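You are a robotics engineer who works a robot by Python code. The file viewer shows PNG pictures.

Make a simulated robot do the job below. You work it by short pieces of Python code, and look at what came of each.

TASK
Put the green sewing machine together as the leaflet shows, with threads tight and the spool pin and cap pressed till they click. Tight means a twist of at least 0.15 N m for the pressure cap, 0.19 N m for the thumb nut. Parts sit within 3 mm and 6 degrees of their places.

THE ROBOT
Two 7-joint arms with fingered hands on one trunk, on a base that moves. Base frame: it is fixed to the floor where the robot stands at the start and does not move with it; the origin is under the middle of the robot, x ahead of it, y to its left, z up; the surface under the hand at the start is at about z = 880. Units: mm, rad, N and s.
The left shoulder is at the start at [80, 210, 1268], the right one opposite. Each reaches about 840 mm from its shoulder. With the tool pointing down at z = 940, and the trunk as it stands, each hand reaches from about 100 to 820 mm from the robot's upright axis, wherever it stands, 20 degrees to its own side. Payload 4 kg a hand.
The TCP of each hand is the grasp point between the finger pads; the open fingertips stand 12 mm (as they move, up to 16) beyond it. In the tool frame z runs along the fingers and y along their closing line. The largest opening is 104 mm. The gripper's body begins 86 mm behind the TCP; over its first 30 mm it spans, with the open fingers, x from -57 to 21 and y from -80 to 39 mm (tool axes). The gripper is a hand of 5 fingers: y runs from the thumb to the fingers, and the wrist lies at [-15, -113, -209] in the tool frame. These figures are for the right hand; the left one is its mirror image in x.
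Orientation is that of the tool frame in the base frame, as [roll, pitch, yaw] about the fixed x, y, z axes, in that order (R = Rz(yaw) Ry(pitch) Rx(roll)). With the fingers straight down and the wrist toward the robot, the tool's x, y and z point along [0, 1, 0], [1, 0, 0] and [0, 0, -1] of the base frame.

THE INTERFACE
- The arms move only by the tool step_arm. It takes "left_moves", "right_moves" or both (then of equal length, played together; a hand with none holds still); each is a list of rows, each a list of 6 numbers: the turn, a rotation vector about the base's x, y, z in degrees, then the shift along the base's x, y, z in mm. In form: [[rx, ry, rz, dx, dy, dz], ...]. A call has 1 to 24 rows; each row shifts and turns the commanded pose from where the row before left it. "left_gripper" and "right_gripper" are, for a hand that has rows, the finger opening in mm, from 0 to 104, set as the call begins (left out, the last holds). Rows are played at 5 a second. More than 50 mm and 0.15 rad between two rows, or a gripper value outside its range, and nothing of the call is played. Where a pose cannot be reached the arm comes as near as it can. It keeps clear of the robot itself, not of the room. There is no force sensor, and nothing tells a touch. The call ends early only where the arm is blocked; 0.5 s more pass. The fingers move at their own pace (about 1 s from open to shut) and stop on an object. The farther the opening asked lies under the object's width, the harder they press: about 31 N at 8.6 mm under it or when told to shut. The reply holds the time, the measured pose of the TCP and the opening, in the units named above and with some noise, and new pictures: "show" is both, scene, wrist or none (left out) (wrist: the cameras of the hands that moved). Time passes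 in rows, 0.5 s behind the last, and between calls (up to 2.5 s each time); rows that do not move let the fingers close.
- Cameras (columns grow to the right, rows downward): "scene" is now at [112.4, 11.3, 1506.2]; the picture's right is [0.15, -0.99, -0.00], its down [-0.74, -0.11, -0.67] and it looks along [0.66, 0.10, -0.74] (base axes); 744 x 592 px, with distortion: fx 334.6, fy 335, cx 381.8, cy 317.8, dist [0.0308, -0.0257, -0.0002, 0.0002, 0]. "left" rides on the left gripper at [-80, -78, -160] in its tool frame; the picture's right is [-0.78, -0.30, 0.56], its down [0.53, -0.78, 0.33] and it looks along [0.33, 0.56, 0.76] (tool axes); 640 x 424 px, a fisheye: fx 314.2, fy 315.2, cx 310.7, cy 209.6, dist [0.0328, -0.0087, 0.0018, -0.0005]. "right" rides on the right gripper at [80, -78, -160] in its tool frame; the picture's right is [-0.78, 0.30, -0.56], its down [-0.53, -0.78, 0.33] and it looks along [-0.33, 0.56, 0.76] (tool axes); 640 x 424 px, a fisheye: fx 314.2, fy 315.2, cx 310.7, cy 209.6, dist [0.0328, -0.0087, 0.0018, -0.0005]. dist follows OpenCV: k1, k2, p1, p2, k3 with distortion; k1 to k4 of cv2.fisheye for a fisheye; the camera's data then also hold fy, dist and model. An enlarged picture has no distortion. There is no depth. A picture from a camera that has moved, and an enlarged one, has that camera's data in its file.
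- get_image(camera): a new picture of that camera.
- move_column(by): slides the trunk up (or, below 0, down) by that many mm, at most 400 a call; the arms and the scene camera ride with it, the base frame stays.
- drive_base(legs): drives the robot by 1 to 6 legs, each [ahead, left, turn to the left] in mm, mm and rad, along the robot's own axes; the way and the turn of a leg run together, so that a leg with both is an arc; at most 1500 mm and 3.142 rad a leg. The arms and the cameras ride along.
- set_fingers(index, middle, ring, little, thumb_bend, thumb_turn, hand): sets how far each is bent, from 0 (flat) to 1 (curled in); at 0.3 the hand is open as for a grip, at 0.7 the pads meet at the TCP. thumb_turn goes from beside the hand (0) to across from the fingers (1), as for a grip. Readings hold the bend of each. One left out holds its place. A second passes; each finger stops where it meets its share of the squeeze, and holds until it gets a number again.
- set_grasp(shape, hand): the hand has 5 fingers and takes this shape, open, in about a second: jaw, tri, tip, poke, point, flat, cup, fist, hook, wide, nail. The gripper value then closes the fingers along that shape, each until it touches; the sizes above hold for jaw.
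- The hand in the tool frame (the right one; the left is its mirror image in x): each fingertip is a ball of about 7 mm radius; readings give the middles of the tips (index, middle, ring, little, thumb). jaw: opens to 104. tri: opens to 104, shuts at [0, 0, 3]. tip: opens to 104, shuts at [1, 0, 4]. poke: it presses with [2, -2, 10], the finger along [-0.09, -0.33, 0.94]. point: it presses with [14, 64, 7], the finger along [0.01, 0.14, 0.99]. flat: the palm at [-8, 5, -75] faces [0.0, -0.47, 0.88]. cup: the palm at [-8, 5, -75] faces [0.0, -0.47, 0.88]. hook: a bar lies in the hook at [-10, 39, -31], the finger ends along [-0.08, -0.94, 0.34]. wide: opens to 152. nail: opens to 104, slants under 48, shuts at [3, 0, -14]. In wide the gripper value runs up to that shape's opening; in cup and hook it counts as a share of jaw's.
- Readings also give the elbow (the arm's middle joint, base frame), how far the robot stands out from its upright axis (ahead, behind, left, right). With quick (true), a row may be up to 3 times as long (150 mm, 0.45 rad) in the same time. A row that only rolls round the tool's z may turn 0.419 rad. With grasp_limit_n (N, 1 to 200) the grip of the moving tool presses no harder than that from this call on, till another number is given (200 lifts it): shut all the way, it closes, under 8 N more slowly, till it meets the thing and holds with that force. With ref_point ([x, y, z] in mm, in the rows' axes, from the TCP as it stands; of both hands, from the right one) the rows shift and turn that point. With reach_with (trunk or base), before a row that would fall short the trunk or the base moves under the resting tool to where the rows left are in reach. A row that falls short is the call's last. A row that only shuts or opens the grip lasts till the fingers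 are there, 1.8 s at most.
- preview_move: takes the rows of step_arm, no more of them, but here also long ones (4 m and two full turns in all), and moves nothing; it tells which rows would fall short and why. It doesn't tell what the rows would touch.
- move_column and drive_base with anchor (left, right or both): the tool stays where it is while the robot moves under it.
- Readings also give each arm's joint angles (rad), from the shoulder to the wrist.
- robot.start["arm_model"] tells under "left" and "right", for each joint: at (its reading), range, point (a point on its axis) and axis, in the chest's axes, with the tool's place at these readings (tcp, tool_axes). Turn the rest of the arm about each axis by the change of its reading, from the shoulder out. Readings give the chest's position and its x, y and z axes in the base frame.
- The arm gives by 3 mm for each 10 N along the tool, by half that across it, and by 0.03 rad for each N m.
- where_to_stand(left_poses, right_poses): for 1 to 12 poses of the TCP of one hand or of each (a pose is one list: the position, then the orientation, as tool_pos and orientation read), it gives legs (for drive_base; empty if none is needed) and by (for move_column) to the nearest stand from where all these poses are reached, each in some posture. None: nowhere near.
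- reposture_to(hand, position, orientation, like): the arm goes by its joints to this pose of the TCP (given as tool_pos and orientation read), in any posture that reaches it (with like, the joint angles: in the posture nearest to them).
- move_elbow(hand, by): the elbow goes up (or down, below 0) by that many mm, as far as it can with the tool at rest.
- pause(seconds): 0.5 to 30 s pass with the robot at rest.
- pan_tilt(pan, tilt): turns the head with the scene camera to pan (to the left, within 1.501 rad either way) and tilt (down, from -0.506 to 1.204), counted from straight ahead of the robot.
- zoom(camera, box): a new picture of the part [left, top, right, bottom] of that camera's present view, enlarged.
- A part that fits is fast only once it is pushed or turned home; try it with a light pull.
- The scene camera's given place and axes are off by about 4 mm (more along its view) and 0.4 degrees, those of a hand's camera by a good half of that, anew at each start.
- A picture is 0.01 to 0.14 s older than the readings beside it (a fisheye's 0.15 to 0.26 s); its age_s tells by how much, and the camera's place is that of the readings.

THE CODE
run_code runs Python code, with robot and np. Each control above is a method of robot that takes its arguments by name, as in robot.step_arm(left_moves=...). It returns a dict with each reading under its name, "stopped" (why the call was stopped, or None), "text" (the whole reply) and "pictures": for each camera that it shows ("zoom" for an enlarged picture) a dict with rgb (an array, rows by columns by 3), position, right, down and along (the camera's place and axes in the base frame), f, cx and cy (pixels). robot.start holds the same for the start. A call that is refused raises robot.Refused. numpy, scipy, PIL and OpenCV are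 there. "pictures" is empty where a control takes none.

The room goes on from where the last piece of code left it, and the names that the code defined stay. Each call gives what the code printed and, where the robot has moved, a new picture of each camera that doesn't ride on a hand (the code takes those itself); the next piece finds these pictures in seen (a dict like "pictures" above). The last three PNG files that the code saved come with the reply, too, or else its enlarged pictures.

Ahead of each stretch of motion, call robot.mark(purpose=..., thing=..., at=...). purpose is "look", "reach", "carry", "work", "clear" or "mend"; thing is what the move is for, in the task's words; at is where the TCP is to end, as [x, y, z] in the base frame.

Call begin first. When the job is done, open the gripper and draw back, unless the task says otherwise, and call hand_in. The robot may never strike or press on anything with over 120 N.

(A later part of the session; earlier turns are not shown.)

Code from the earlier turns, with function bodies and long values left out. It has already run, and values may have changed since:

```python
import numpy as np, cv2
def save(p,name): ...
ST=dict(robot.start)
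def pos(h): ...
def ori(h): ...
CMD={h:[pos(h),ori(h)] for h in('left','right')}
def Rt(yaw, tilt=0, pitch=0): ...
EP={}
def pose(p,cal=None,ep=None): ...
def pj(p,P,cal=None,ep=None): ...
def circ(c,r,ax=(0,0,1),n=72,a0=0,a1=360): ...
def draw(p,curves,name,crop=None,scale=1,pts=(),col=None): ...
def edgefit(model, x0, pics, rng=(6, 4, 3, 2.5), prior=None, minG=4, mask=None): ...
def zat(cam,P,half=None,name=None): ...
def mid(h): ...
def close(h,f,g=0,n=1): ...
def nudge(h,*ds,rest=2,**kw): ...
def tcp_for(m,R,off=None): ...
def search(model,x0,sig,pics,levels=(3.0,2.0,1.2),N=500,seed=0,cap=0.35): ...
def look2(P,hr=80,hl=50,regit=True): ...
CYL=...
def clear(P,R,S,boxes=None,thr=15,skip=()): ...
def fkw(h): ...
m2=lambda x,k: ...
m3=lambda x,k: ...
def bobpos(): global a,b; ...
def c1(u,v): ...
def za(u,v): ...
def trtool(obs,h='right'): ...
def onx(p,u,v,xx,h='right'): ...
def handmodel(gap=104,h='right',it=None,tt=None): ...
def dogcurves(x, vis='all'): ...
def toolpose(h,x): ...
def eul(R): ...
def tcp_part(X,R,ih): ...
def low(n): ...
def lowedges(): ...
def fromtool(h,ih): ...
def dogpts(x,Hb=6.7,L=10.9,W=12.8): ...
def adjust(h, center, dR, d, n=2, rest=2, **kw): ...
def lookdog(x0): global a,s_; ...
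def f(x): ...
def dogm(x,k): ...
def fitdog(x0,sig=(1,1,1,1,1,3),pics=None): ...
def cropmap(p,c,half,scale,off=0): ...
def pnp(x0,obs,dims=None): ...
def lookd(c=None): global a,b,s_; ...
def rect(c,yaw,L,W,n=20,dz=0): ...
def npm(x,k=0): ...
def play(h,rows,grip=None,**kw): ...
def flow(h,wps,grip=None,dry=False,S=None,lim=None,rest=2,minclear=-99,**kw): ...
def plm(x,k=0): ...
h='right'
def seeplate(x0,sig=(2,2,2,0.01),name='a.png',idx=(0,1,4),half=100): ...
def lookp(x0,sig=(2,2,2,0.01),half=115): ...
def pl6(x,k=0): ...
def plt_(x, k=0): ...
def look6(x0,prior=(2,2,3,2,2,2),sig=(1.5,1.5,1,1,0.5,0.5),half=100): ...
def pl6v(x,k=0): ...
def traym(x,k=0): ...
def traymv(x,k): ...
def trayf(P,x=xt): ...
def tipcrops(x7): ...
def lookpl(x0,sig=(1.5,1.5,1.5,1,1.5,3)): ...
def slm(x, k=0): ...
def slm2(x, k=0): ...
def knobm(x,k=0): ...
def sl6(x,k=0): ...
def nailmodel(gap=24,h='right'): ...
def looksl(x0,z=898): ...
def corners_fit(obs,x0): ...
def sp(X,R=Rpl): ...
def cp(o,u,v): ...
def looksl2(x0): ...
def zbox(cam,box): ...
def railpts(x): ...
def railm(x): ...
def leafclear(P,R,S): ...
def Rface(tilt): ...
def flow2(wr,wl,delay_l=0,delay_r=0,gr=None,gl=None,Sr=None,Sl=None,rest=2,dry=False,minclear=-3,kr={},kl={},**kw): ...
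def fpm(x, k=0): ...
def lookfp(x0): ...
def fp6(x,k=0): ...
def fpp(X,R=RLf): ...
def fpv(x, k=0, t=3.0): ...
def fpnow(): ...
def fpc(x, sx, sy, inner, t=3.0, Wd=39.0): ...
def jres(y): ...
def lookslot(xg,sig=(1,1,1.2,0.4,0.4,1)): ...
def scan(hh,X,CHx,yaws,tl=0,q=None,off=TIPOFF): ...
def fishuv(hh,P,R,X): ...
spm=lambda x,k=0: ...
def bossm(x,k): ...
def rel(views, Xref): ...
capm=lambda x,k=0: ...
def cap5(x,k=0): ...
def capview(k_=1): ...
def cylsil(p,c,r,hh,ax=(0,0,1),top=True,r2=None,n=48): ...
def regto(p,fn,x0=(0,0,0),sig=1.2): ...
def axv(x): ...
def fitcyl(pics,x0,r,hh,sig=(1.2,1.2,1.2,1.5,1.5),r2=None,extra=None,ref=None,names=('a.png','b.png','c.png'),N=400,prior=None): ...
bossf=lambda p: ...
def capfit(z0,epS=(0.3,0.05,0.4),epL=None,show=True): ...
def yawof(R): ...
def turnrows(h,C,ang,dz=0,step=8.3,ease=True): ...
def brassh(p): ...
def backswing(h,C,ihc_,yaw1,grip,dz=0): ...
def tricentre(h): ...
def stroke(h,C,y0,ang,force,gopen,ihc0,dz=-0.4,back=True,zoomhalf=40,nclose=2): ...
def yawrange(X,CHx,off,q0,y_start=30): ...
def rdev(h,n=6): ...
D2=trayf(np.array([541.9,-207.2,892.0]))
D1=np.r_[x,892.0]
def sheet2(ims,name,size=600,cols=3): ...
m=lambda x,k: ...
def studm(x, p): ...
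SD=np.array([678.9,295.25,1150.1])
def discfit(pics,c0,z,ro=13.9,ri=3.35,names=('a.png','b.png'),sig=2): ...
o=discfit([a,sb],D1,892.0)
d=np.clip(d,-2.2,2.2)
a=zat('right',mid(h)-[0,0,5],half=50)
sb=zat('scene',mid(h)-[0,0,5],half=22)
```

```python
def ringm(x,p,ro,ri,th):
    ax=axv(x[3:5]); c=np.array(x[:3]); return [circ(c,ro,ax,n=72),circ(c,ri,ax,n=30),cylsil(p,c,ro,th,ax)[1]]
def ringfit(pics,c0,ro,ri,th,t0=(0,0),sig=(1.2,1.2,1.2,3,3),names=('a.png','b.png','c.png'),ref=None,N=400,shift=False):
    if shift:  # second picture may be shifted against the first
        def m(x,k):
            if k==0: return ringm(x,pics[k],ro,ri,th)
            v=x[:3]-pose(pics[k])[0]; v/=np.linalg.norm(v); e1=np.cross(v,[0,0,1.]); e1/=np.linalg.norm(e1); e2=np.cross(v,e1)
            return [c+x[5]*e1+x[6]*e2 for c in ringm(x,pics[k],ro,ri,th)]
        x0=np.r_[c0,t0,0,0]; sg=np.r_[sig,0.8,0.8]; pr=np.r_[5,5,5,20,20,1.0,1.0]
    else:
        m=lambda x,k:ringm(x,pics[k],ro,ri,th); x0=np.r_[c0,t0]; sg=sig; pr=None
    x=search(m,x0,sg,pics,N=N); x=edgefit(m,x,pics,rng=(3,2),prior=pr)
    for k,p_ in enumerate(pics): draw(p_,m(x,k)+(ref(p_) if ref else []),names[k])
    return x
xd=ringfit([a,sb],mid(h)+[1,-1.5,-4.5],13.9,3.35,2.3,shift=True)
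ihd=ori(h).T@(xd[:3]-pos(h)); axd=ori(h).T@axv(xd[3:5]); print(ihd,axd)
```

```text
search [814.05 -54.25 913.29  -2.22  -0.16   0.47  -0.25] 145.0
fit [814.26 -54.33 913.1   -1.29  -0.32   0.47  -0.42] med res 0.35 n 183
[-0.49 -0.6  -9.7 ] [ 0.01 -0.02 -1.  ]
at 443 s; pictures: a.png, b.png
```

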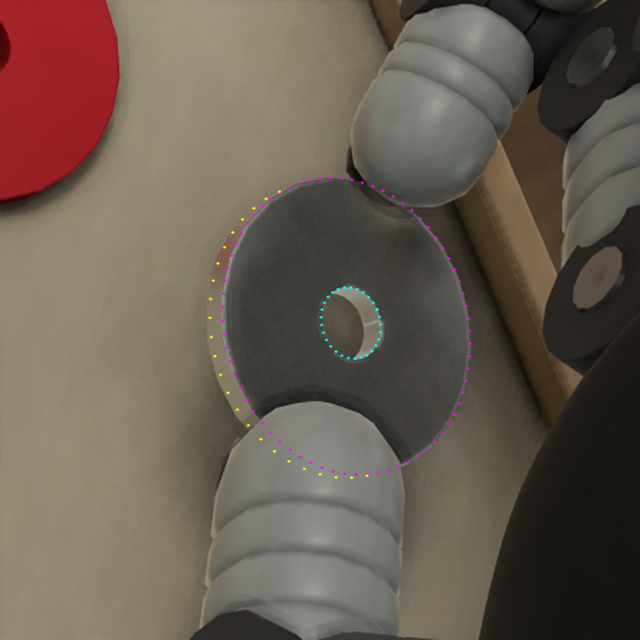

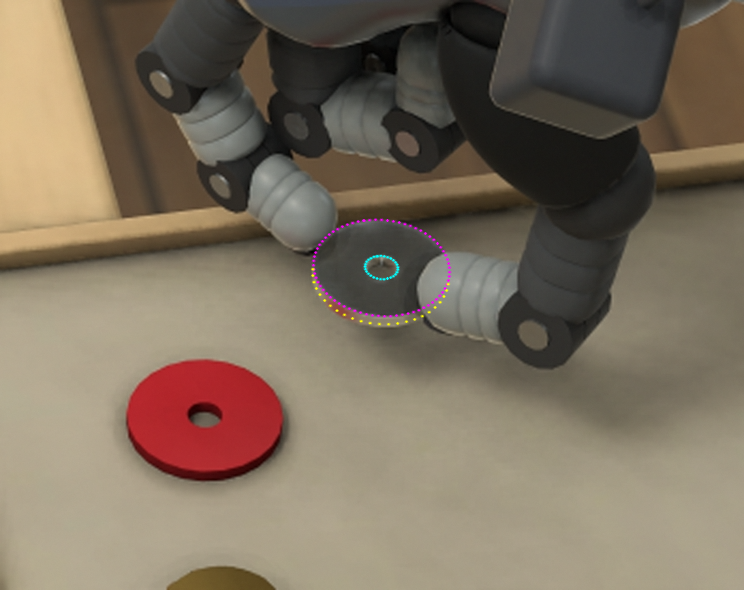

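```python
R=Rt(40,0); P=SD+[0,0,2.3+5]-R@ihd
flow(h,[([795,-20,1060],None),([725,120,1185],None),(P+[3,-25,25],None),(P,R)],S=nailmodel(22),v=42)
def studview(dz=4):
    a=zat('right',SD+[0,0,dz-6],half=50); sb=zat('scene',SD+[0,0,dz-6],half=16); lb=zat('left',SD+[0,0,dz-6],half=22)
    return a,sb,lb
a,sb,lb=studview(); save(a,'a.png'); save(sb,'b.png'); save(lb,'c.png')
```

```text
rows 17 near {} | every row is in reach
right t 447.6 pos [ 677.   295.3 1148.8] dev [-2.04 -0.71  1.1 ] rot dev [ 0.17 -0.2   0.12] gap 21.5
elbow [485.9, -68.3, 1306.2] [0.009, 1.721, -1.44, 1.126, 1.37, -1.161, 0.466]
at 448 s; pictures: scene, a.png, b.png, c.png
```

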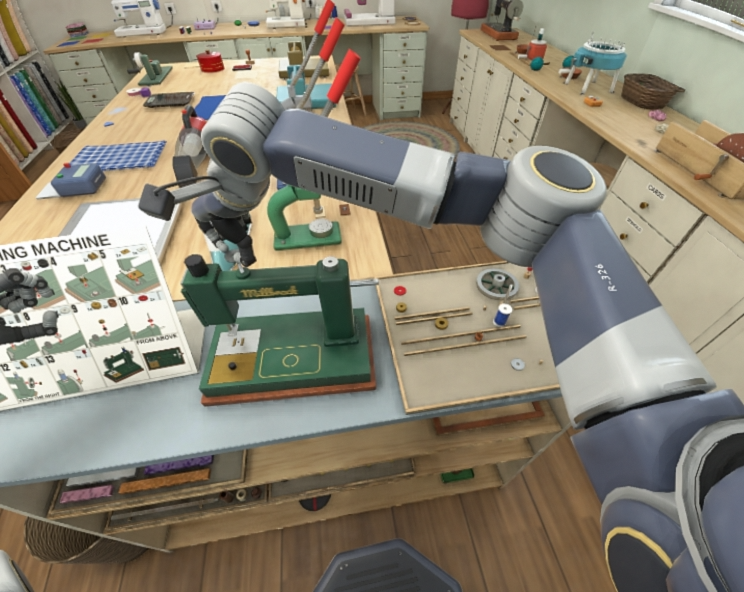

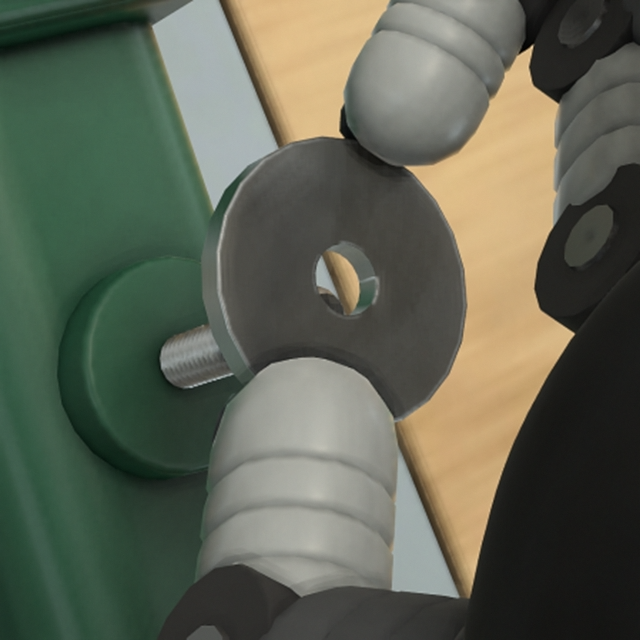

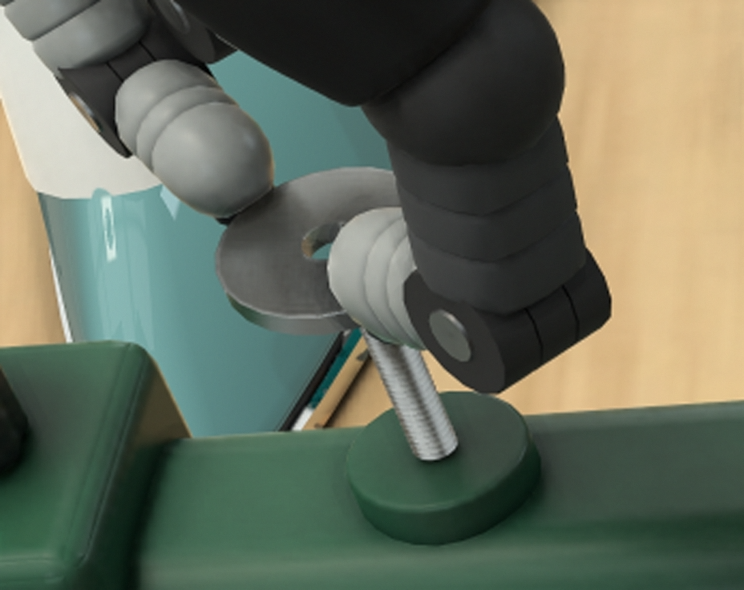

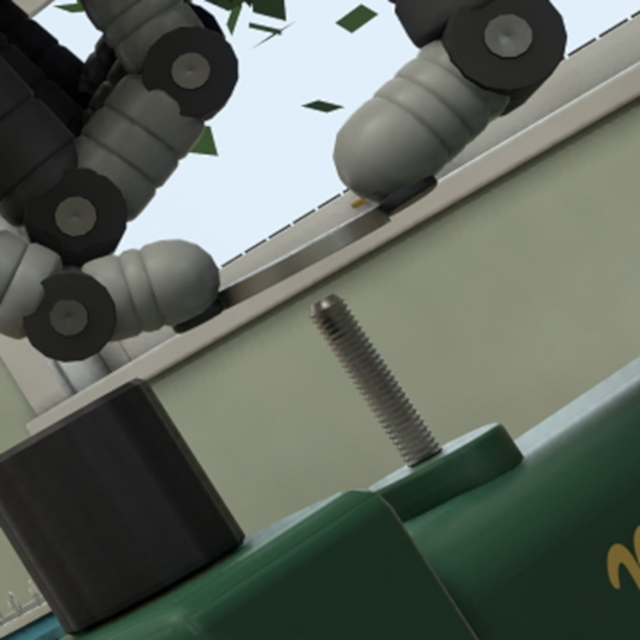

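```python
XS=np.r_[SD,29.6,2.65,11.72]
def studf(p,zhi=None,pad=True):
    c=SD; s=cylsil(p,c-[0,0,1.2],2.68,28.4)[1:]
    f0=0 if zhi is None else zhi/28.4
    o=[s[0]]+[np.linspace(q[0]+(q[-1]-q[0])*f0,q[-1],30) for q in s[1:]]
    t=pose(p)[0]
    if zhi is None: o.append(circ(c,1.7,n=16) if t[2]>c[2]+30 else cylsil(p,c,1.7,1)[0])
    if pad: o.append(circ(c-[0,0,29.6],11.72,n=60) if t[2]>c[2]+30 else cylsil(p,c-[0,0,29.6],11.72,1,top=False)[0])
    return o
def regstud(a,sb,lb,zhi=16):
    regto(a,lambda p:studf(p,zhi),sig=1.5); regto(sb,lambda p:studf(p,zhi)); regto(lb,lambda p:studf(p),sig=1.8)
    print([EP[p_['ep']][:3] for p_ in (a,sb,lb)])
regstud(a,sb,lb)
def discm(x,p,ro=13.9,ri=3.35,th=2.3):
    ax=axv(x[3:5]); c=np.array(x[:3]); s=cylsil(p,c,ro,th,ax,top=False)
    if (pose(p)[0]-c)@ax>40: return [circ(c,ro,ax,n=72),circ(c,ri,ax,n=30),s[1]]
    return [s[0],s[1],np.linspace(s[2][0],s[2][-1],4),np.linspace(s[3][0],s[3][-1],4)]
def partfit(pics,x0,mf,ref,sig=(1,1,1,2,2),N=400,prior=None):
    m=lambda x,k:mf(x,pics[k])
    x=search(m,x0,sig,pics,N=N); x=edgefit(m,x,pics,rng=(2.5,2),prior=prior)
    sheet2([draw(p_,m(x,k)+ref(p_),None) for k,p_ in enumerate(pics)],'a.png',size=640); return x
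xd=partfit([a,sb,lb],np.r_[SD+[0,0,8.5],0,0],discm,studf); print(xd[:3]-SD,xd[3:])
```

```text
search [-1.42 -0.07] 90.1
fit [-1.44 -0.01] med res 0.2 n 98
search [-0.07 -0.53] 118.5
fit [-0.08 -0.44] med res 0.33 n 128
search [-2.45 -0.24] 97.9
fit [-2.47 -0.29] med res 0.29 n 112
[array([0.17, 1.43, 0.  ]), array([0.24, 0.16, 0.35]), array([2.12, 1.28, 0.29])]
search [ 677.27  297.93 1157.58   -2.41    0.71] 156.2
fit [ 677.41  298.07 1157.4    -2.64    0.93] med res 0.61 n 167
[-1.49  2.82  7.3 ] [-2.64  0.93]
at 448 s; pictures: a.png
```

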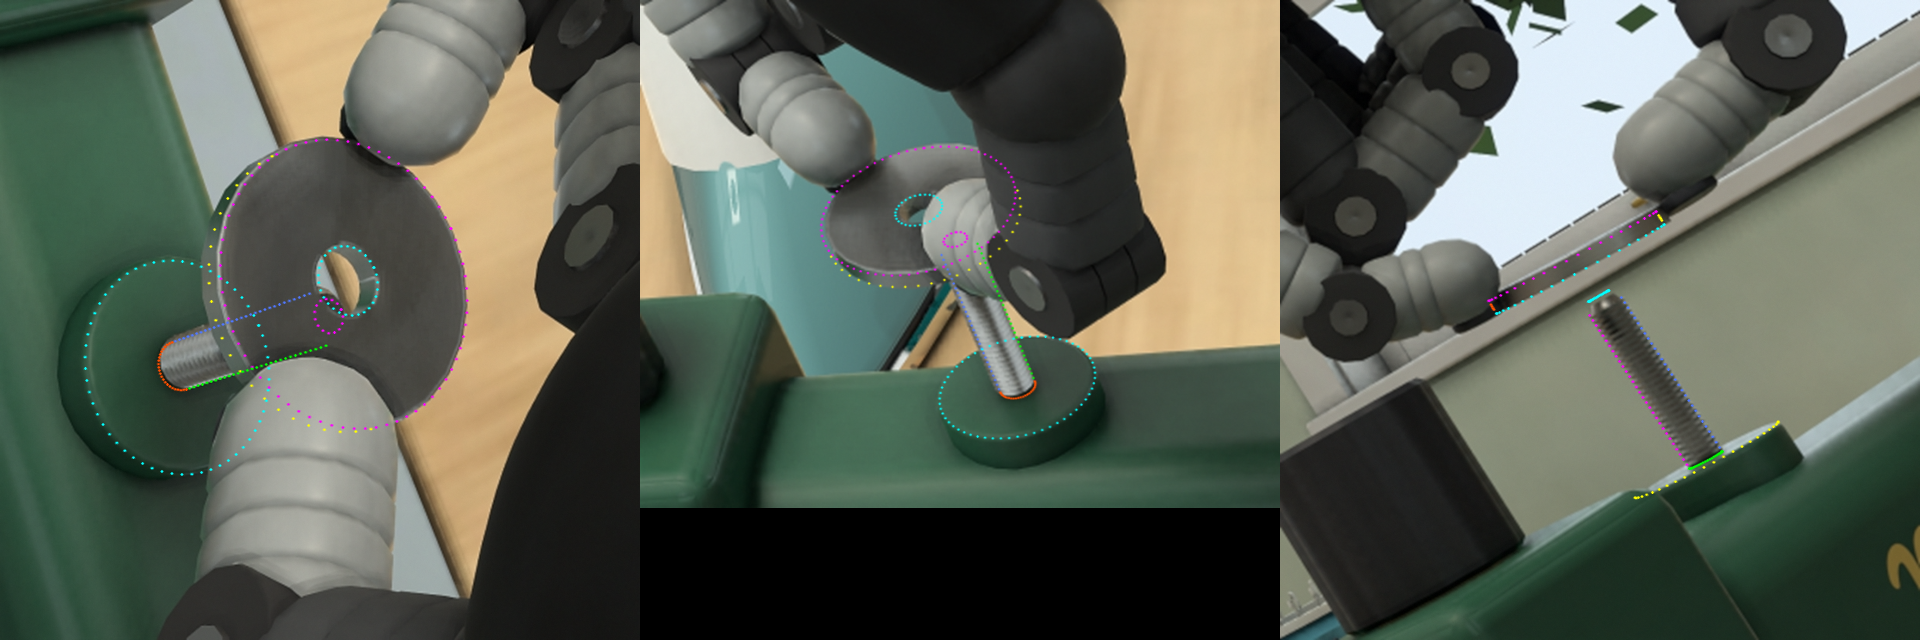

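```python
d3=rel([(a,pj(a,SD-[0,0,0.5])[0],(346,280)),(sb,pj(sb,SD-[0,0,0.5])[0],(325,240)),(lb,(324,299),(297.5,249.5))],SD-[0,0,0.5])
print(pos(h)+ori(h)@ihd-SD)
```

```text
rel (base) [-2.21  2.59  8.64] miss [0.38, 0.36, 0.17]
[-2.08 -0.74  8.39]
at 448 s; pictures: none, as the robot has not moved
```

```python
nudge(h,[1.4,-1.6,-2.5],[0.7,-0.9,-2.2],rest=2)
a,sb,lb=studview(); regstud(a,sb,lb)
xd=partfit([a,sb,lb],np.r_[SD+[0,0,3.3],-1.5,0],lambda x,p:discm(x,p,th=2.5),studf); print(xd[:3]-SD,xd[3:])
```

```text
right t 448.5 pos [ 679.9  292.8 1144.5] dev [-1.24 -0.71  1.5 ] rot dev [ 0.26 -0.13  0.12] gap 21.5
search [-0.42 -0.39] 94.0
fit [-0.45 -0.31] med res 0.27 n 103
search [-0.13 -0.53] 119.5
fit [-0.09 -0.46] med res 0.23 n 124
search [-2.62 -1.12] 107.0
fit [-2.61 -1.05] med res 0.47 n 123
[array([0.3 , 0.42, 0.16]), array([0.25, 0.17, 0.36]), array([2.24, 1.33, 1.05])]
search [ 678.75  293.65 1152.93   -1.98   -0.14] 187.2
fit [ 678.95  293.64 1152.92   -2.25    0.31] med res 0.56 n 220
[ 0.05 -1.61  2.82] [-2.25  0.31]
at 449 s; pictures: scene, a.png
```

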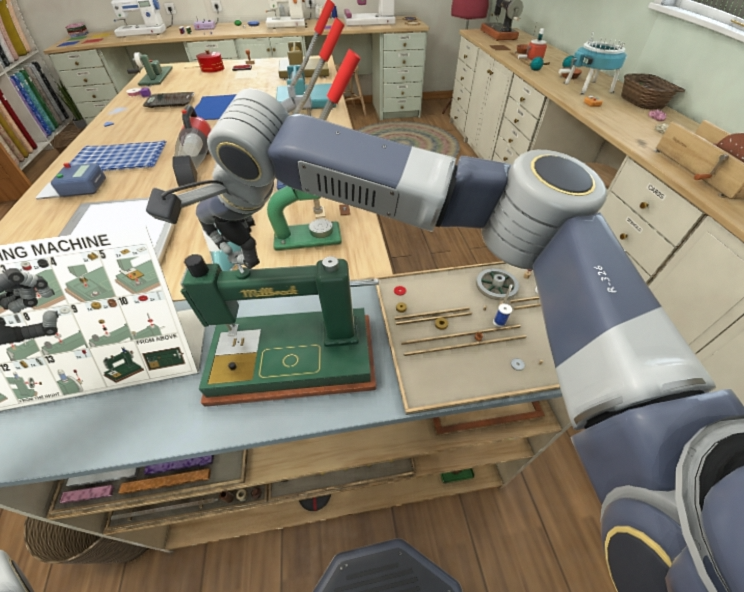

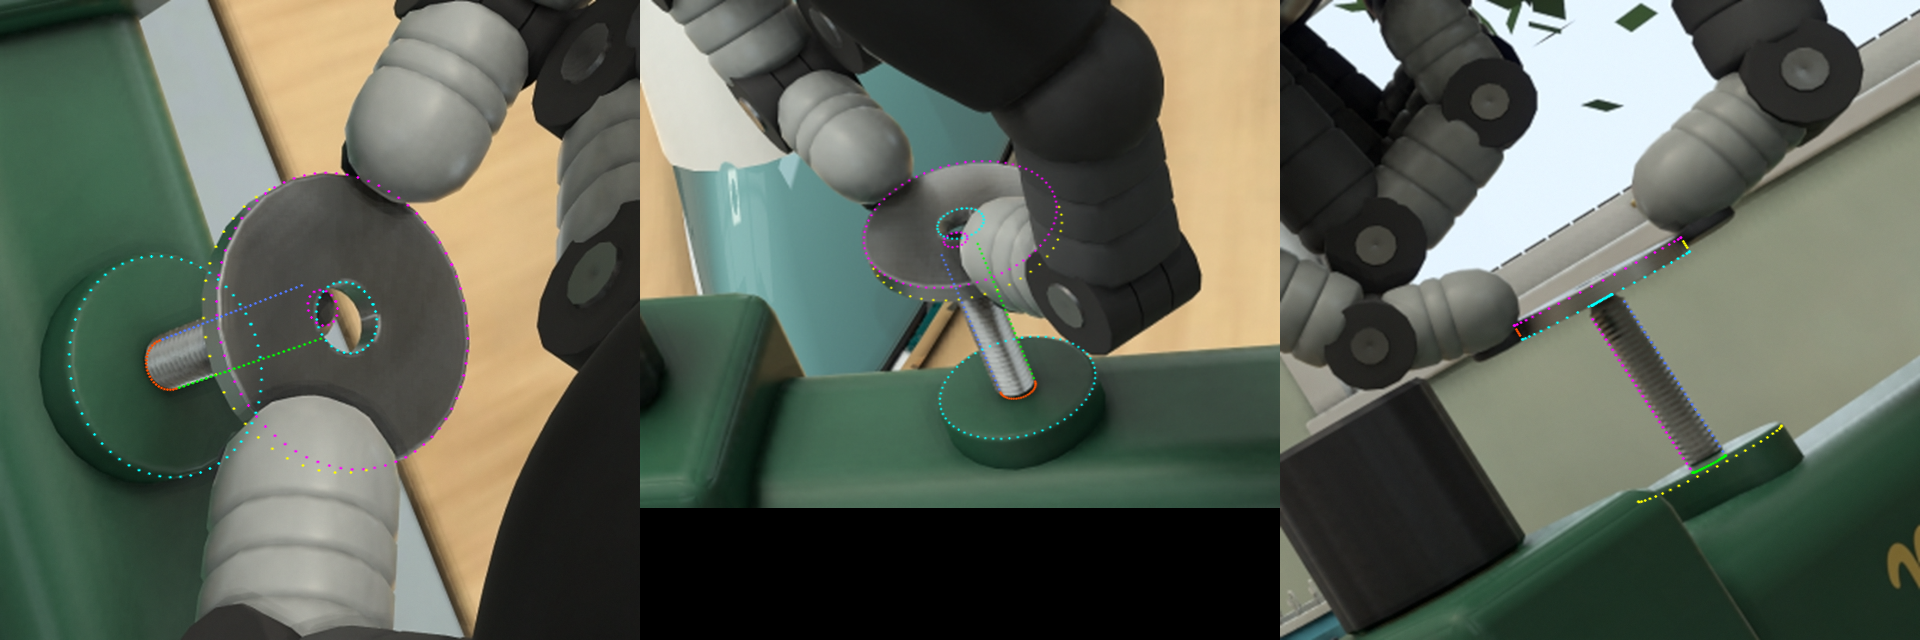

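```python
nudge(h,[0,1.3,0],[0,0,-2],[0,0,-2.5],rest=2)
a,sb,lb=studview(-2); 
for p_,e in zip((sb,lb),([0.25,0.17,0.36],[2.2,1.3,0.5])): EP[p_['ep']]=np.r_[e,0,0,0]
regto(a,lambda p:studf(p,18),sig=1.5)
xd=partfit([a,sb,lb],np.r_[SD+[0,0,-1.5],-1.5,0],lambda x,p:discm(x,p,th=2.5),studf); print(xd[:3]-SD,xd[3:])
```

```text
right t 449.6 pos [ 680.7  293.6 1138.9] dev [-0.44 -1.21  0.4 ] rot dev [ 0.17 -0.2   0.12] gap 21.5
search [-1.47 -0.9 ] 64.0
fit [-1.51 -0.88] med res 0.43 n 71
search [ 679.23  295.45 1148.06   -4.01    4.05] 201.9
Traceback (most recent call last):
  File "code262", line 6, in <module>
    xd=partfit([a,sb,lb],np.r_[SD+[0,0,-1.5],-1.5,0],lambda x,p:discm(x,p,th=2.5),studf); print(xd[:3]-SD,xd[3:])
  File "code259", line 21, in partfit
    x=search(m,x0,sig,pics,N=N); x=edgefit(m,x,pics,rng=(2.5,2),prior=prior)
                                   ~~~~~~~^^^^^^^^^^^^^^^^^^^^^^^^^^^^^^^^^^
  File "code19", line 74, in edgefit
    s=least_squares(f,x,loss='cauchy',f_scale=0.7); x=s.x
  File "code19", line 71, in f
    res=[((pj(pics[k],ms[k][j])-q)*nn).sum(1)[ok] for k,j,q,nn,ok in T]
           ~~~~~~~~~~~~~~~~~~~~^~
ValueError: operands could not be broadcast together with shapes (24,2) (72,2)
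at 450 s; pictures: scene, 1337_zoom.png, 1339_zoom.png, 1341_zoom.png
```

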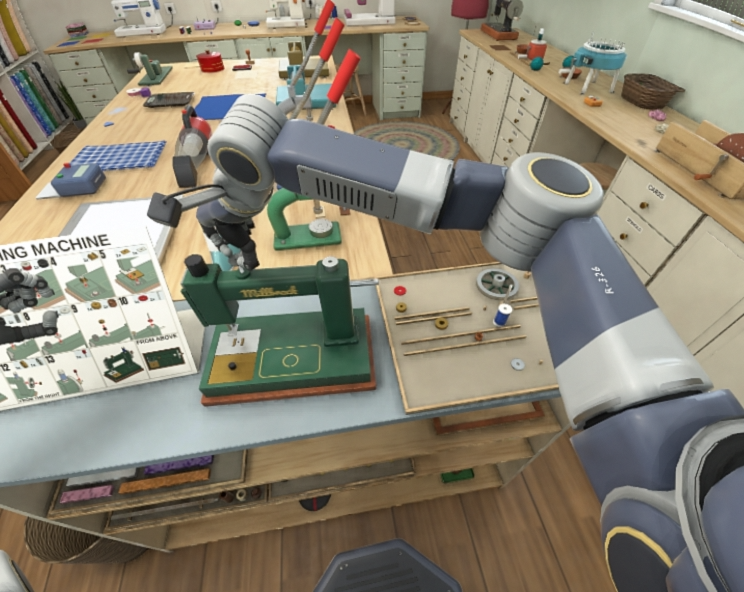

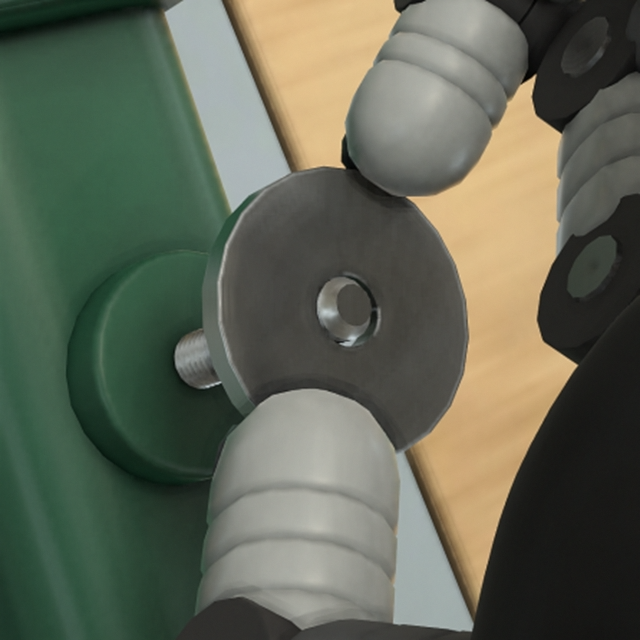

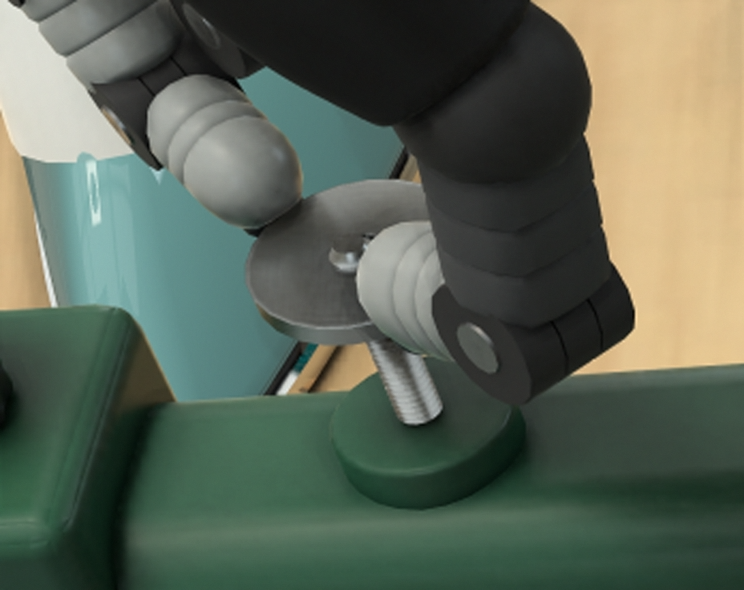

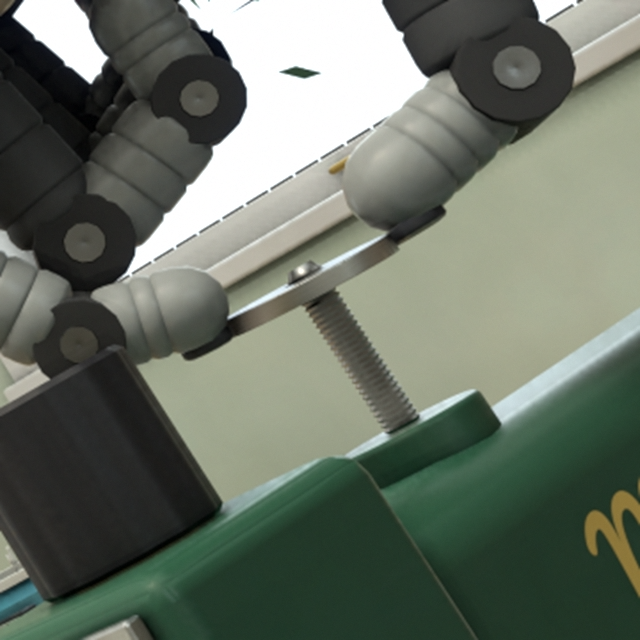

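```python
nudge(h,[0,0.2,-5],[0,0,-7],[0,0,-7],[0,0,-4],rest=2)
a,sb,lb=studview(-14); sheet2([a['rgb'],sb['rgb'],lb['rgb']],'a.png'); print(ST['right_fingertips'])
```

```text
right t 450.9 pos [ 680.1  294.9 1115.3] dev [-1.04 -0.11 -0.2 ] rot dev [ 0.07  0.01 -0.05] gap 21.4
[[2.9, 17.0, -13.9], [-8.7, -1.5, -59.7], [-25.1, -5.7, -64.8], [-37.6, -6.9, -70.7], [3.0, -20.0, -14.2]]
at 451 s; pictures: scene, a.png
```

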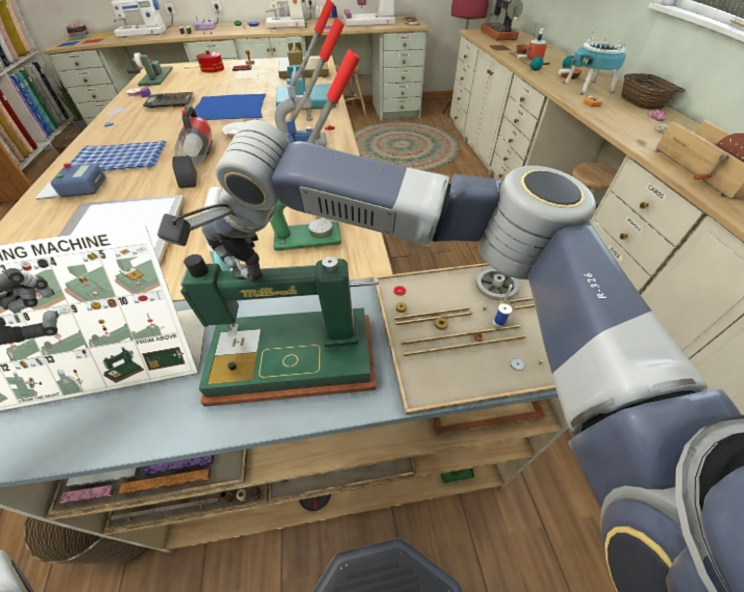

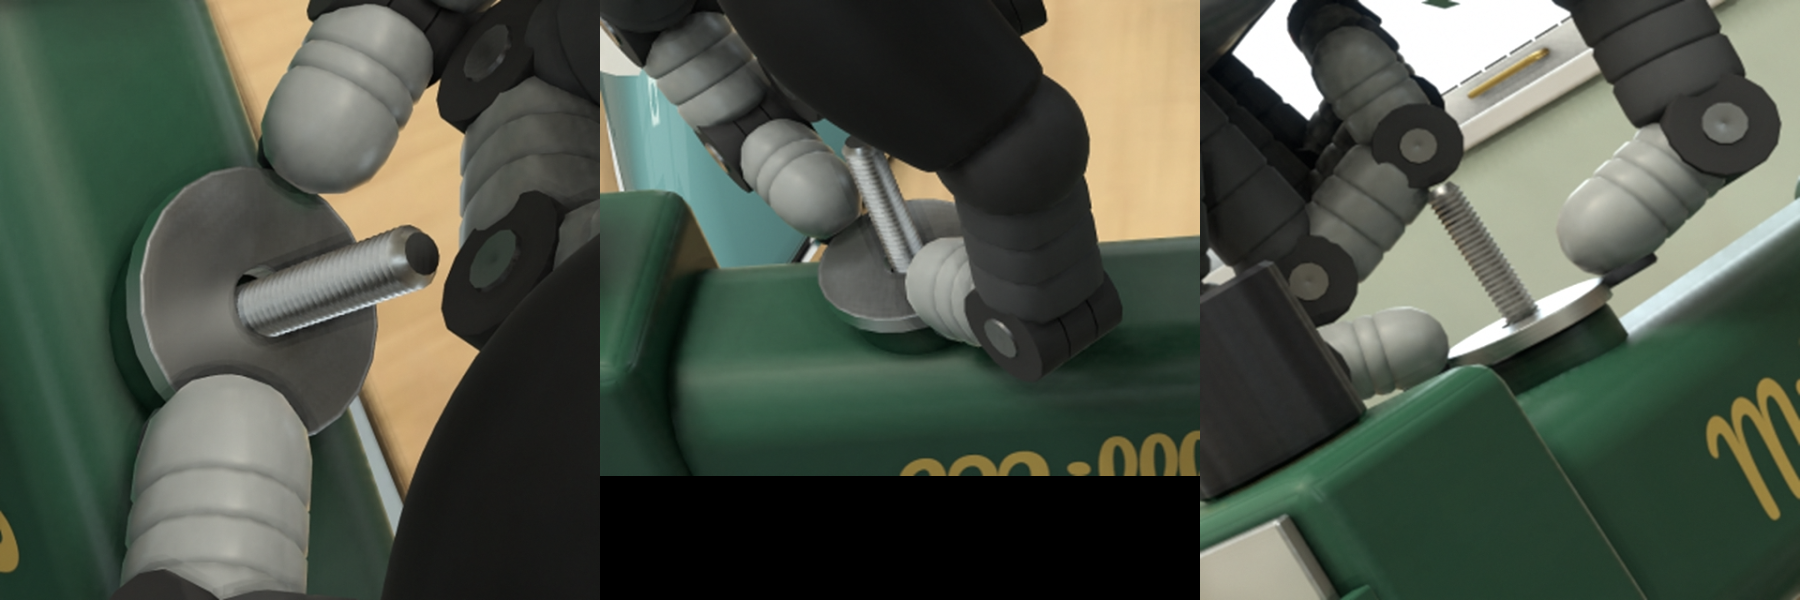

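```python
CYL['peg2']=(531,-256,3,902)
z=zat('scene',D2,half=20); o=discfit([z],D2,892.0,names=('c.png',)); D2=np.r_[o[0][:2],892.0]
R=Rt(40,0); P=tcp_for(np.r_[D2[:2],889.6+7],R,np.array([1.0,-0.7,-14.6])); print(P,clear(P,R,nailmodel(36),thr=8))
robot.mark(purpose='clear',thing='first tension disc',at=[682,290,1165])
play(h,[[0,0,0,0.6,-0.8,0],[0,0,0,1.2,-1.4,6],[0,0,0,0,0,16]],grip=36,grasp_limit_n=200)
robot.mark(purpose='reach',thing='second tension disc',at=[float(v) for v in P])
flow(h,[(CMD[h][0]+[0,-5,45],None),([640,90,1190],None),([550,-150,1040],None),(P+[0,0,14],R)],S=nailmodel(36),v0=18)
a=zat('right',D2,half=50); sb=zat('scene',D2+[0,0,5],half=24); o=discfit([a,sb],D2,892.0); print(o,mid(h),ST['right_fingertips'])
lb=zat('left',SD-[0,0,15],half=22); save(lb,'c.png')
```

```text
search [ 537.53 -208.24    1.  ] 99.9
fit [ 537.59 -208.18    1.  ] med res 0.27 n 102
[ 538.77 -208.49  882.  ] {}
rows 19 near {} | every row is in reach
right t 457.8 pos [ 537.1 -208.3  897.8] dev [-1.67  0.19  1.8 ] rot dev [ 0.29 -0.17  0.18] gap 35.1
elbow [156.2, -294.2, 1108.1] [1.625, 1.0, -1.6, 1.557, 1.487, -1.084, -0.883]
search [ 536.23 -206.21    1.  ] 90.0
fit [ 536.28 -206.29    0.99] med res 0.31 n 101
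search [ 537.47 -208.13    1.02] 93.6
fit [ 537.53 -208.06    1.01] med res 0.37 n 101
[array([ 536.28, -206.29,    0.99]), array([ 537.53, -208.06,    1.01])] [ 535.05 -206.93  912.05] [[2.6, 24.7, -13.1], [-9.1, -3.8, -46.5], [-24.8, -6.8, -56.6], [-36.0, -8.9, -62.5], [2.2, -25.9, -15.4]]
at 458 s; pictures: scene, a.png, b.png, c.png
```

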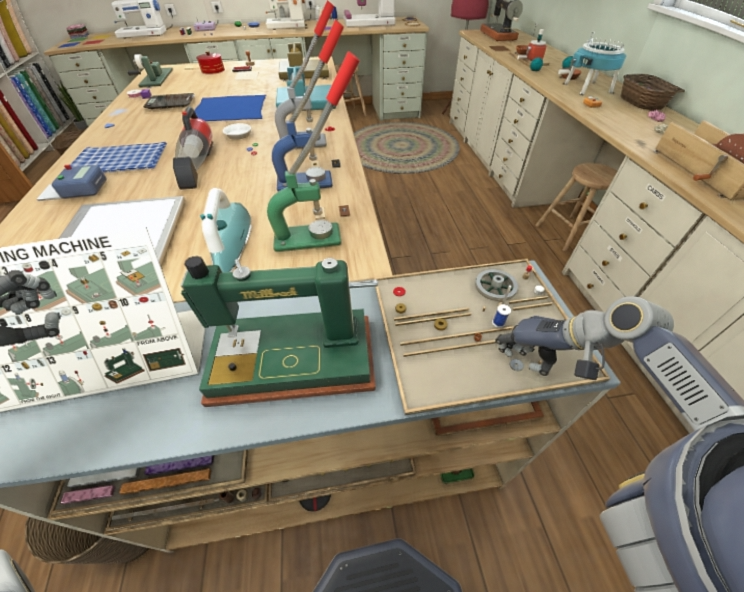

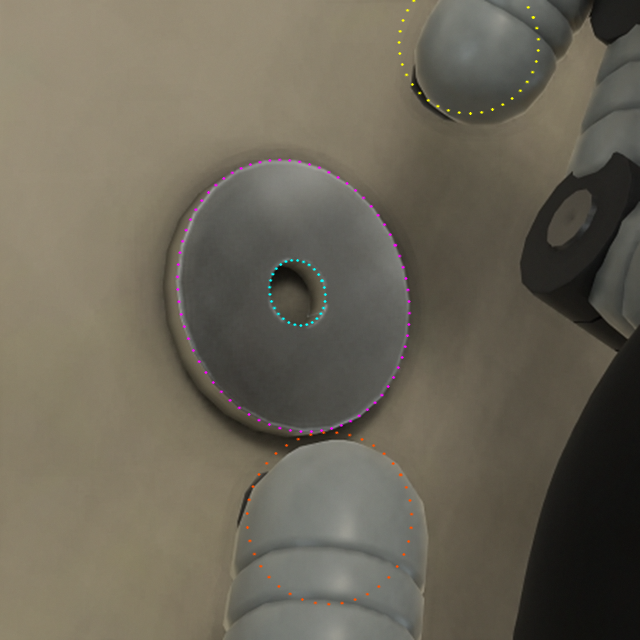

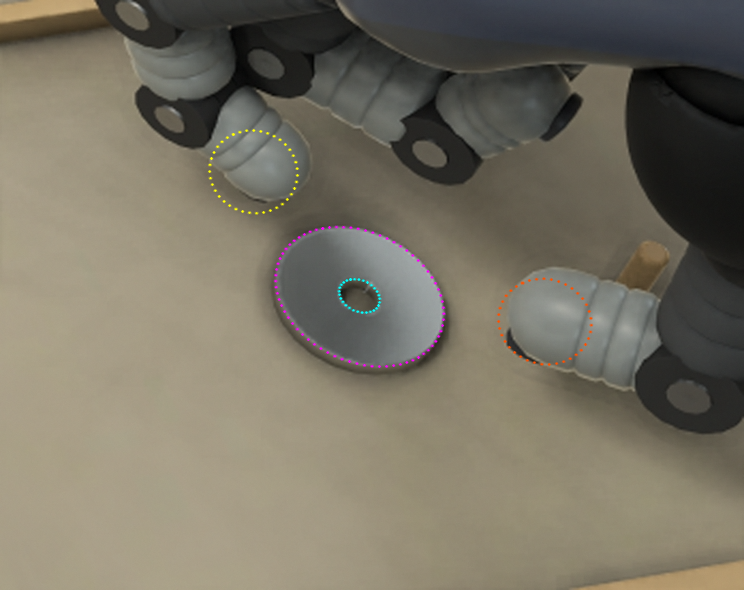

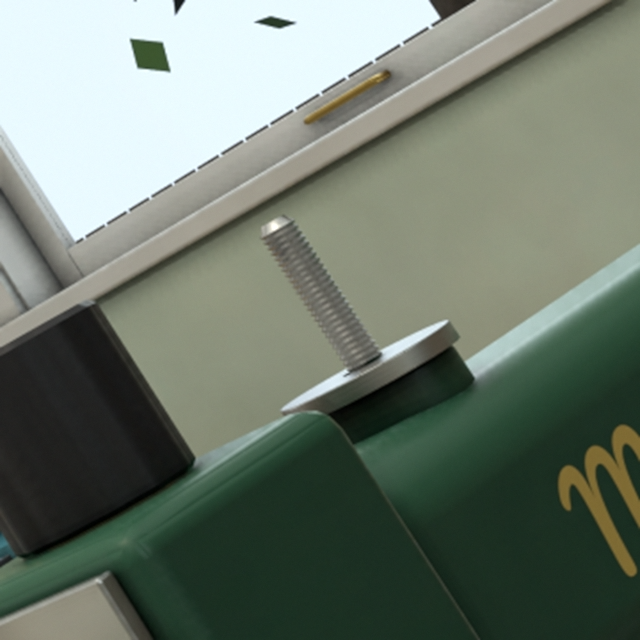

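```python
nudge(h,[0.7,0.8,-8],[0,0,-5],[0,0,-3],rest=1); print(ST['right_fingertips'],mid(h))
close(h,6,n=2)
robot.mark(purpose='carry',thing='second tension disc',at=[680,294,1150])
nudge(h,[0,0,5],[0,0,8],[0,0,8],rest=1)
a=zat('right',mid(h)-[0,0,5],half=50); sb=zat('scene',mid(h)-[0,0,5],half=24); print(ST['right_fingertips'],mid(h))
xd=ringfit([a,sb],mid(h)+[1,-1.5,-4.5],13.9,3.35,2.5,shift=True)
ihd=ori(h).T@(xd[:3]-pos(h)); axd=ori(h).T@axv(xd[3:5]); print(ihd,axd)
```

```text
right t 458.7 pos [ 538.6 -208.3  881.4] dev [-0.87 -0.61  1.4 ] rot dev [ 0.29 -0.17  0.18] gap 35.3
[[1.7, 24.6, -14.6], [-9.1, -3.8, -46.5], [-24.8, -6.8, -56.6], [-36.0, -8.9, -62.5], [2.2, -25.9, -15.4]] [ 536.8  -207.31  896.4 ]
right t 460.4 pos [ 538.4 -208.5  881.9] dev [-1.07 -0.81  1.9 ] rot dev [ 0.29 -0.17  0.18] gap 20.9
tips [3.0, 17.2, -13.0] [2.4, -20.3, -14.2] mid [ 535.43 -207.51  895.5 ]
right t 461.4 pos [ 538.2 -206.5  901.9] dev [-1.27  1.19  0.9 ] rot dev [ 0.29 -0.17  0.18] gap 20.4
[[3.0, 17.2, -13.0], [-8.9, -1.3, -58.8], [-25.0, -4.9, -64.7], [-35.2, -6.8, -69.4], [2.4, -20.3, -14.2]] [ 535.23 -205.51  915.5 ]
search [ 535.71 -206.9   912.16    0.14    1.35   -0.4     0.67] 156.5
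fit [ 536.5  -206.94  911.17    0.35    0.97    0.18    0.38] med res 0.47 n 206
[ 0.78 -1.53 -9.27] [ 0.01  0.02 -1.  ]
at 461 s; pictures: scene, a.png, b.png
```

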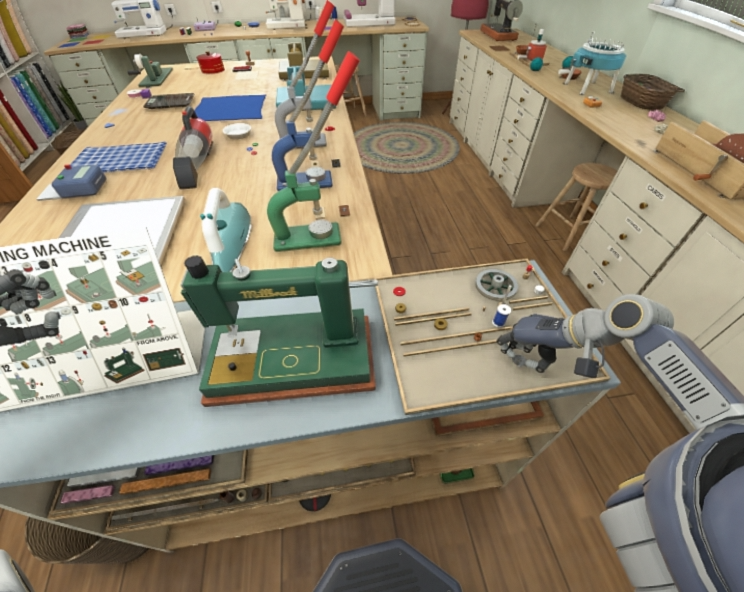

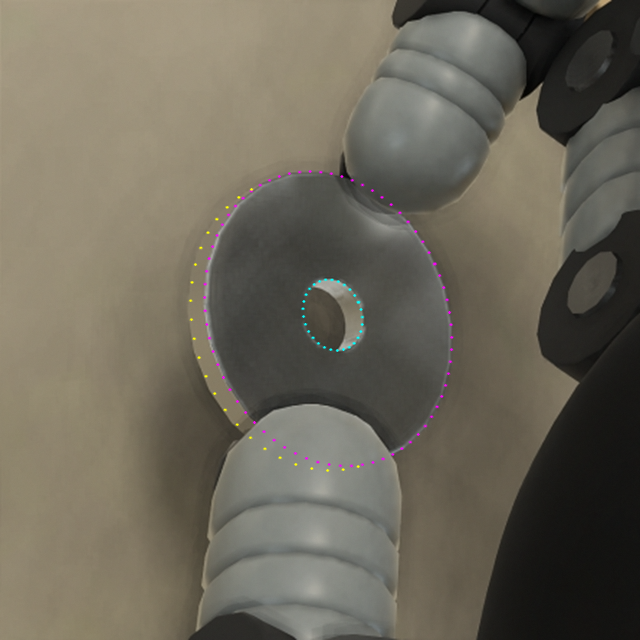

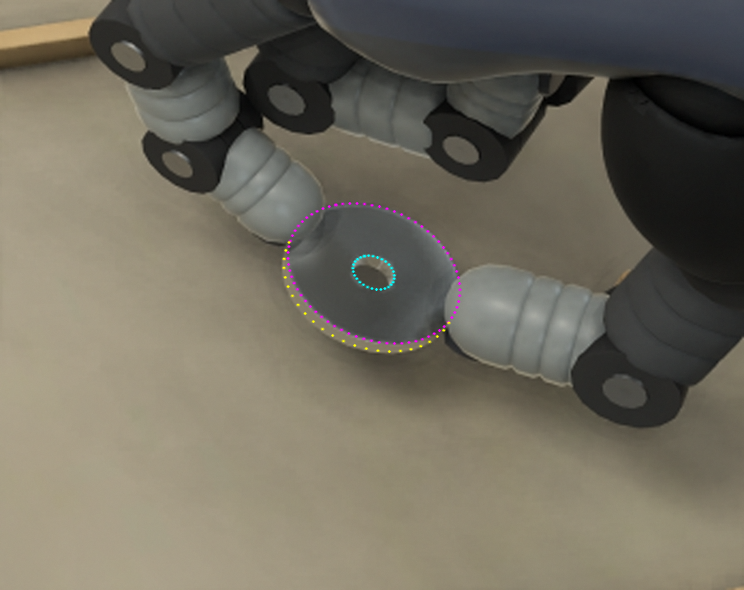

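```python
def discm(x,p,ro=13.9,ri=3.35,th=2.5):
    ax=axv(x[3:5]); c=np.array(x[:3]); s=cylsil(p,c,ro,th,ax,top=False)
    if pose(p)[0][2]-c[2]>60: return [circ(c,ro,ax,n=72),circ(c,ri,ax,n=30),s[1]]
    return [s[0],s[1],np.linspace(s[2][0],s[2][-1],4),np.linspace(s[3][0],s[3][-1],4)]
R=Rt(40,0); P=np.array([681.6,294.6,1146.0])
flow(h,[([555,-140,1060],None),([645,100,1188],None),(P+[-3,-25,25],None),(P,R)],S=nailmodel(22),v=42)
PADZ=27.1; PADR=13.9
def studf(p,zhi=None,pad=True):
    c=SD; s=cylsil(p,c-[0,0,1.2],2.68,PADZ-1.2)[1:]
    f0=0 if zhi is None else zhi/(PADZ-1.2)
    o=[np.linspace(q[0]+(q[-1]-q[0])*f0,q[-1],30) for q in s[1:]]
    t=pose(p)[0]
    if zhi is None: o.append(circ(c,1.7,n=16) if t[2]>c[2]+30 else cylsil(p,c-[0,0,0.4],1.7,1)[0])
    if pad: o.append(circ(c-[0,0,PADZ],PADR,n=60) if t[2]>c[2]+30 else cylsil(p,c-[0,0,PADZ],PADR,1,top=False)[0])
    return o
a,sb,lb=studview(); regstud(a,sb,lb,zhi=14)
xd=partfit([a,sb,lb],np.r_[SD+[0,0,5.5],0,0],discm,studf); print(xd[:3]-SD,xd[3:])
```

```text
rows 19 near {} | every row is in reach
right t 466.3 pos [ 680.5  297.5 1147.1] dev [-1.1  2.9  1.1] rot dev [-0.06  0.07  0.06] gap 20.4
elbow [486.7, -65.3, 1303.4] [-0.002, 1.717, -1.443, 1.098, 1.375, -1.157, 0.449]
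search [-3.26  3.09] 69.4
fit [-3.3   3.04] med res 0.37 n 73
search [0.38 0.42] 102.2
fit [0.34 0.47] med res 0.22 n 113
search [-1.58  1.08] 83.1
fit [-1.57  1.41] med res 0.24 n 92
[array([-2.2 ,  3.58, -1.56]), array([-0.18, -0.41, -0.37]), array([ 1.32,  0.85, -1.41])]
search [ 676.75  297.66 1157.72   -0.79    1.91] 110.4
fit [ 676.78  297.61 1157.67   -0.17    2.21] med res 0.46 n 145
[-2.12  2.36  7.57] [-0.17  2.21]
at 466 s; pictures: scene, a.png
```

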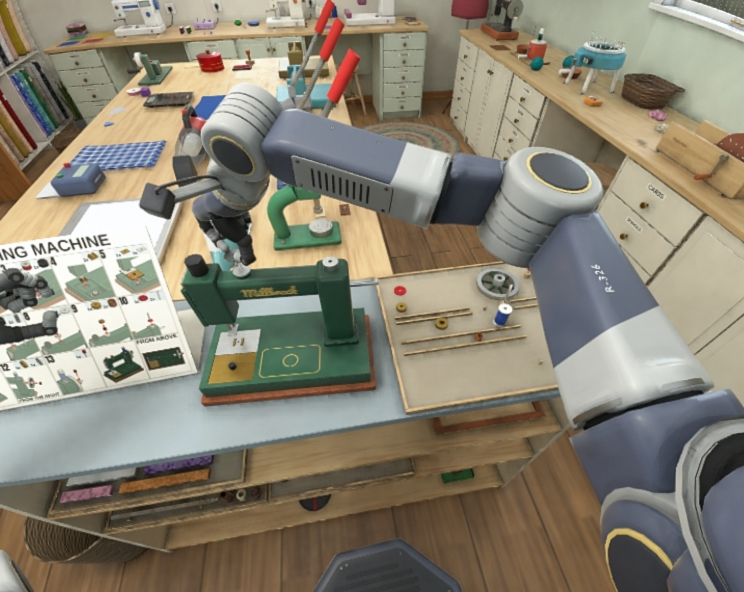

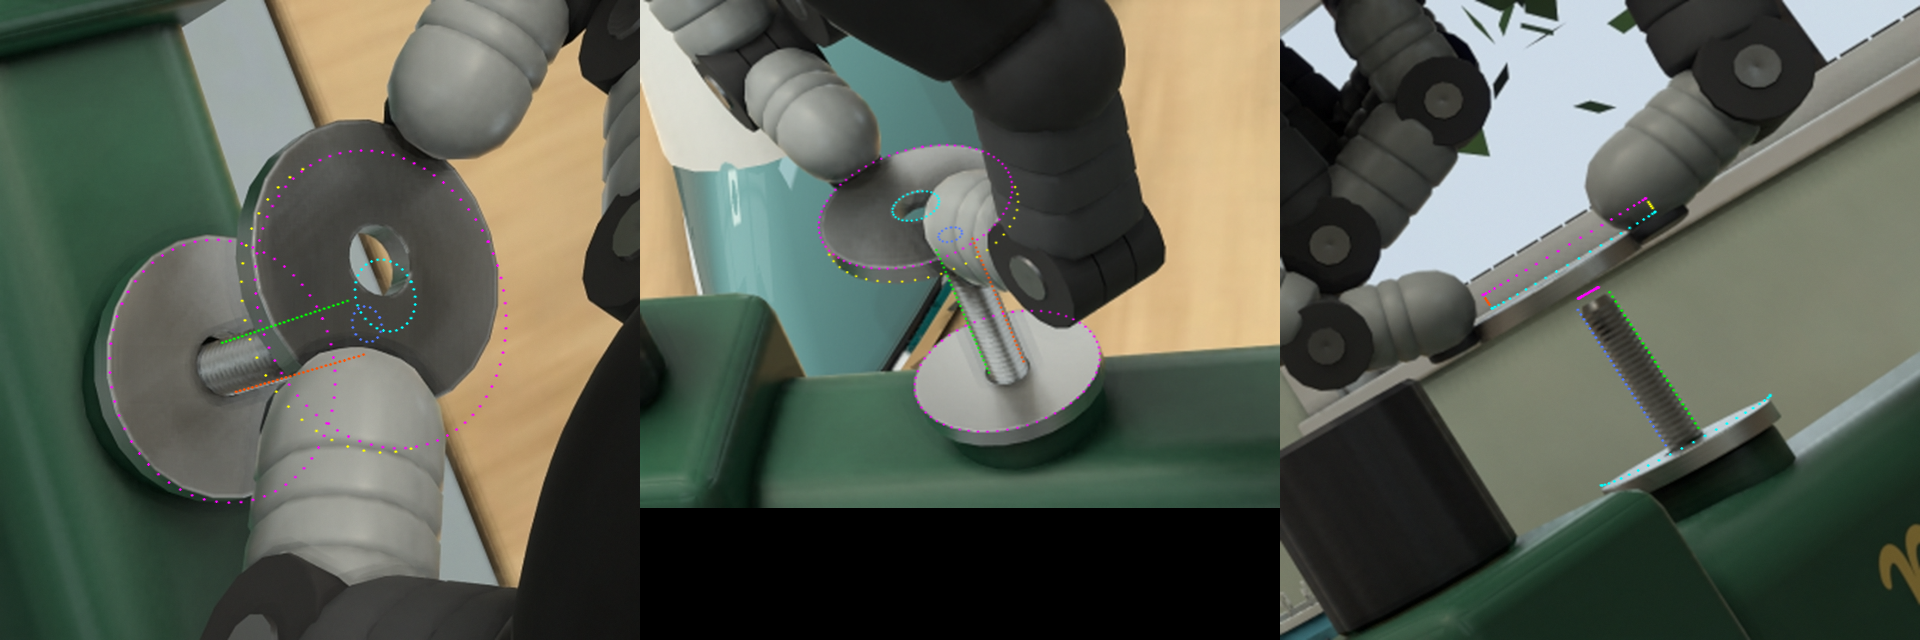

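```python
a,sb,lb=studview(); regstud(a,sb,lb,zhi=14)
xd=partfit([a,sb,lb],np.r_[SD+[-1,2.5,5.5],0,0],discm,studf,sig=(1.6,1.6,1.6,2,2),N=700); print(xd[:3]-SD,xd[3:])
```

```text
search [-2.94  1.52] 67.8
fit [-2.87  1.54] med res 0.38 n 60
search [0.38 0.42] 102.4
fit [0.34 0.47] med res 0.27 n 113
search [-1.58  1.08] 84.4
fit [-1.57  0.88] med res 0.43 n 87
[array([-0.97,  3.  , -0.79]), array([-0.18, -0.41, -0.37]), array([ 1.33,  0.84, -0.88])]
search [ 681.57  299.6  1154.48   -0.15    3.03] 154.2
fit [ 681.64  299.64 1154.57   -0.53    3.18] med res 0.82 n 178
[2.74 4.39 4.47] [-0.53  3.18]
at 466 s; pictures: a.png
```

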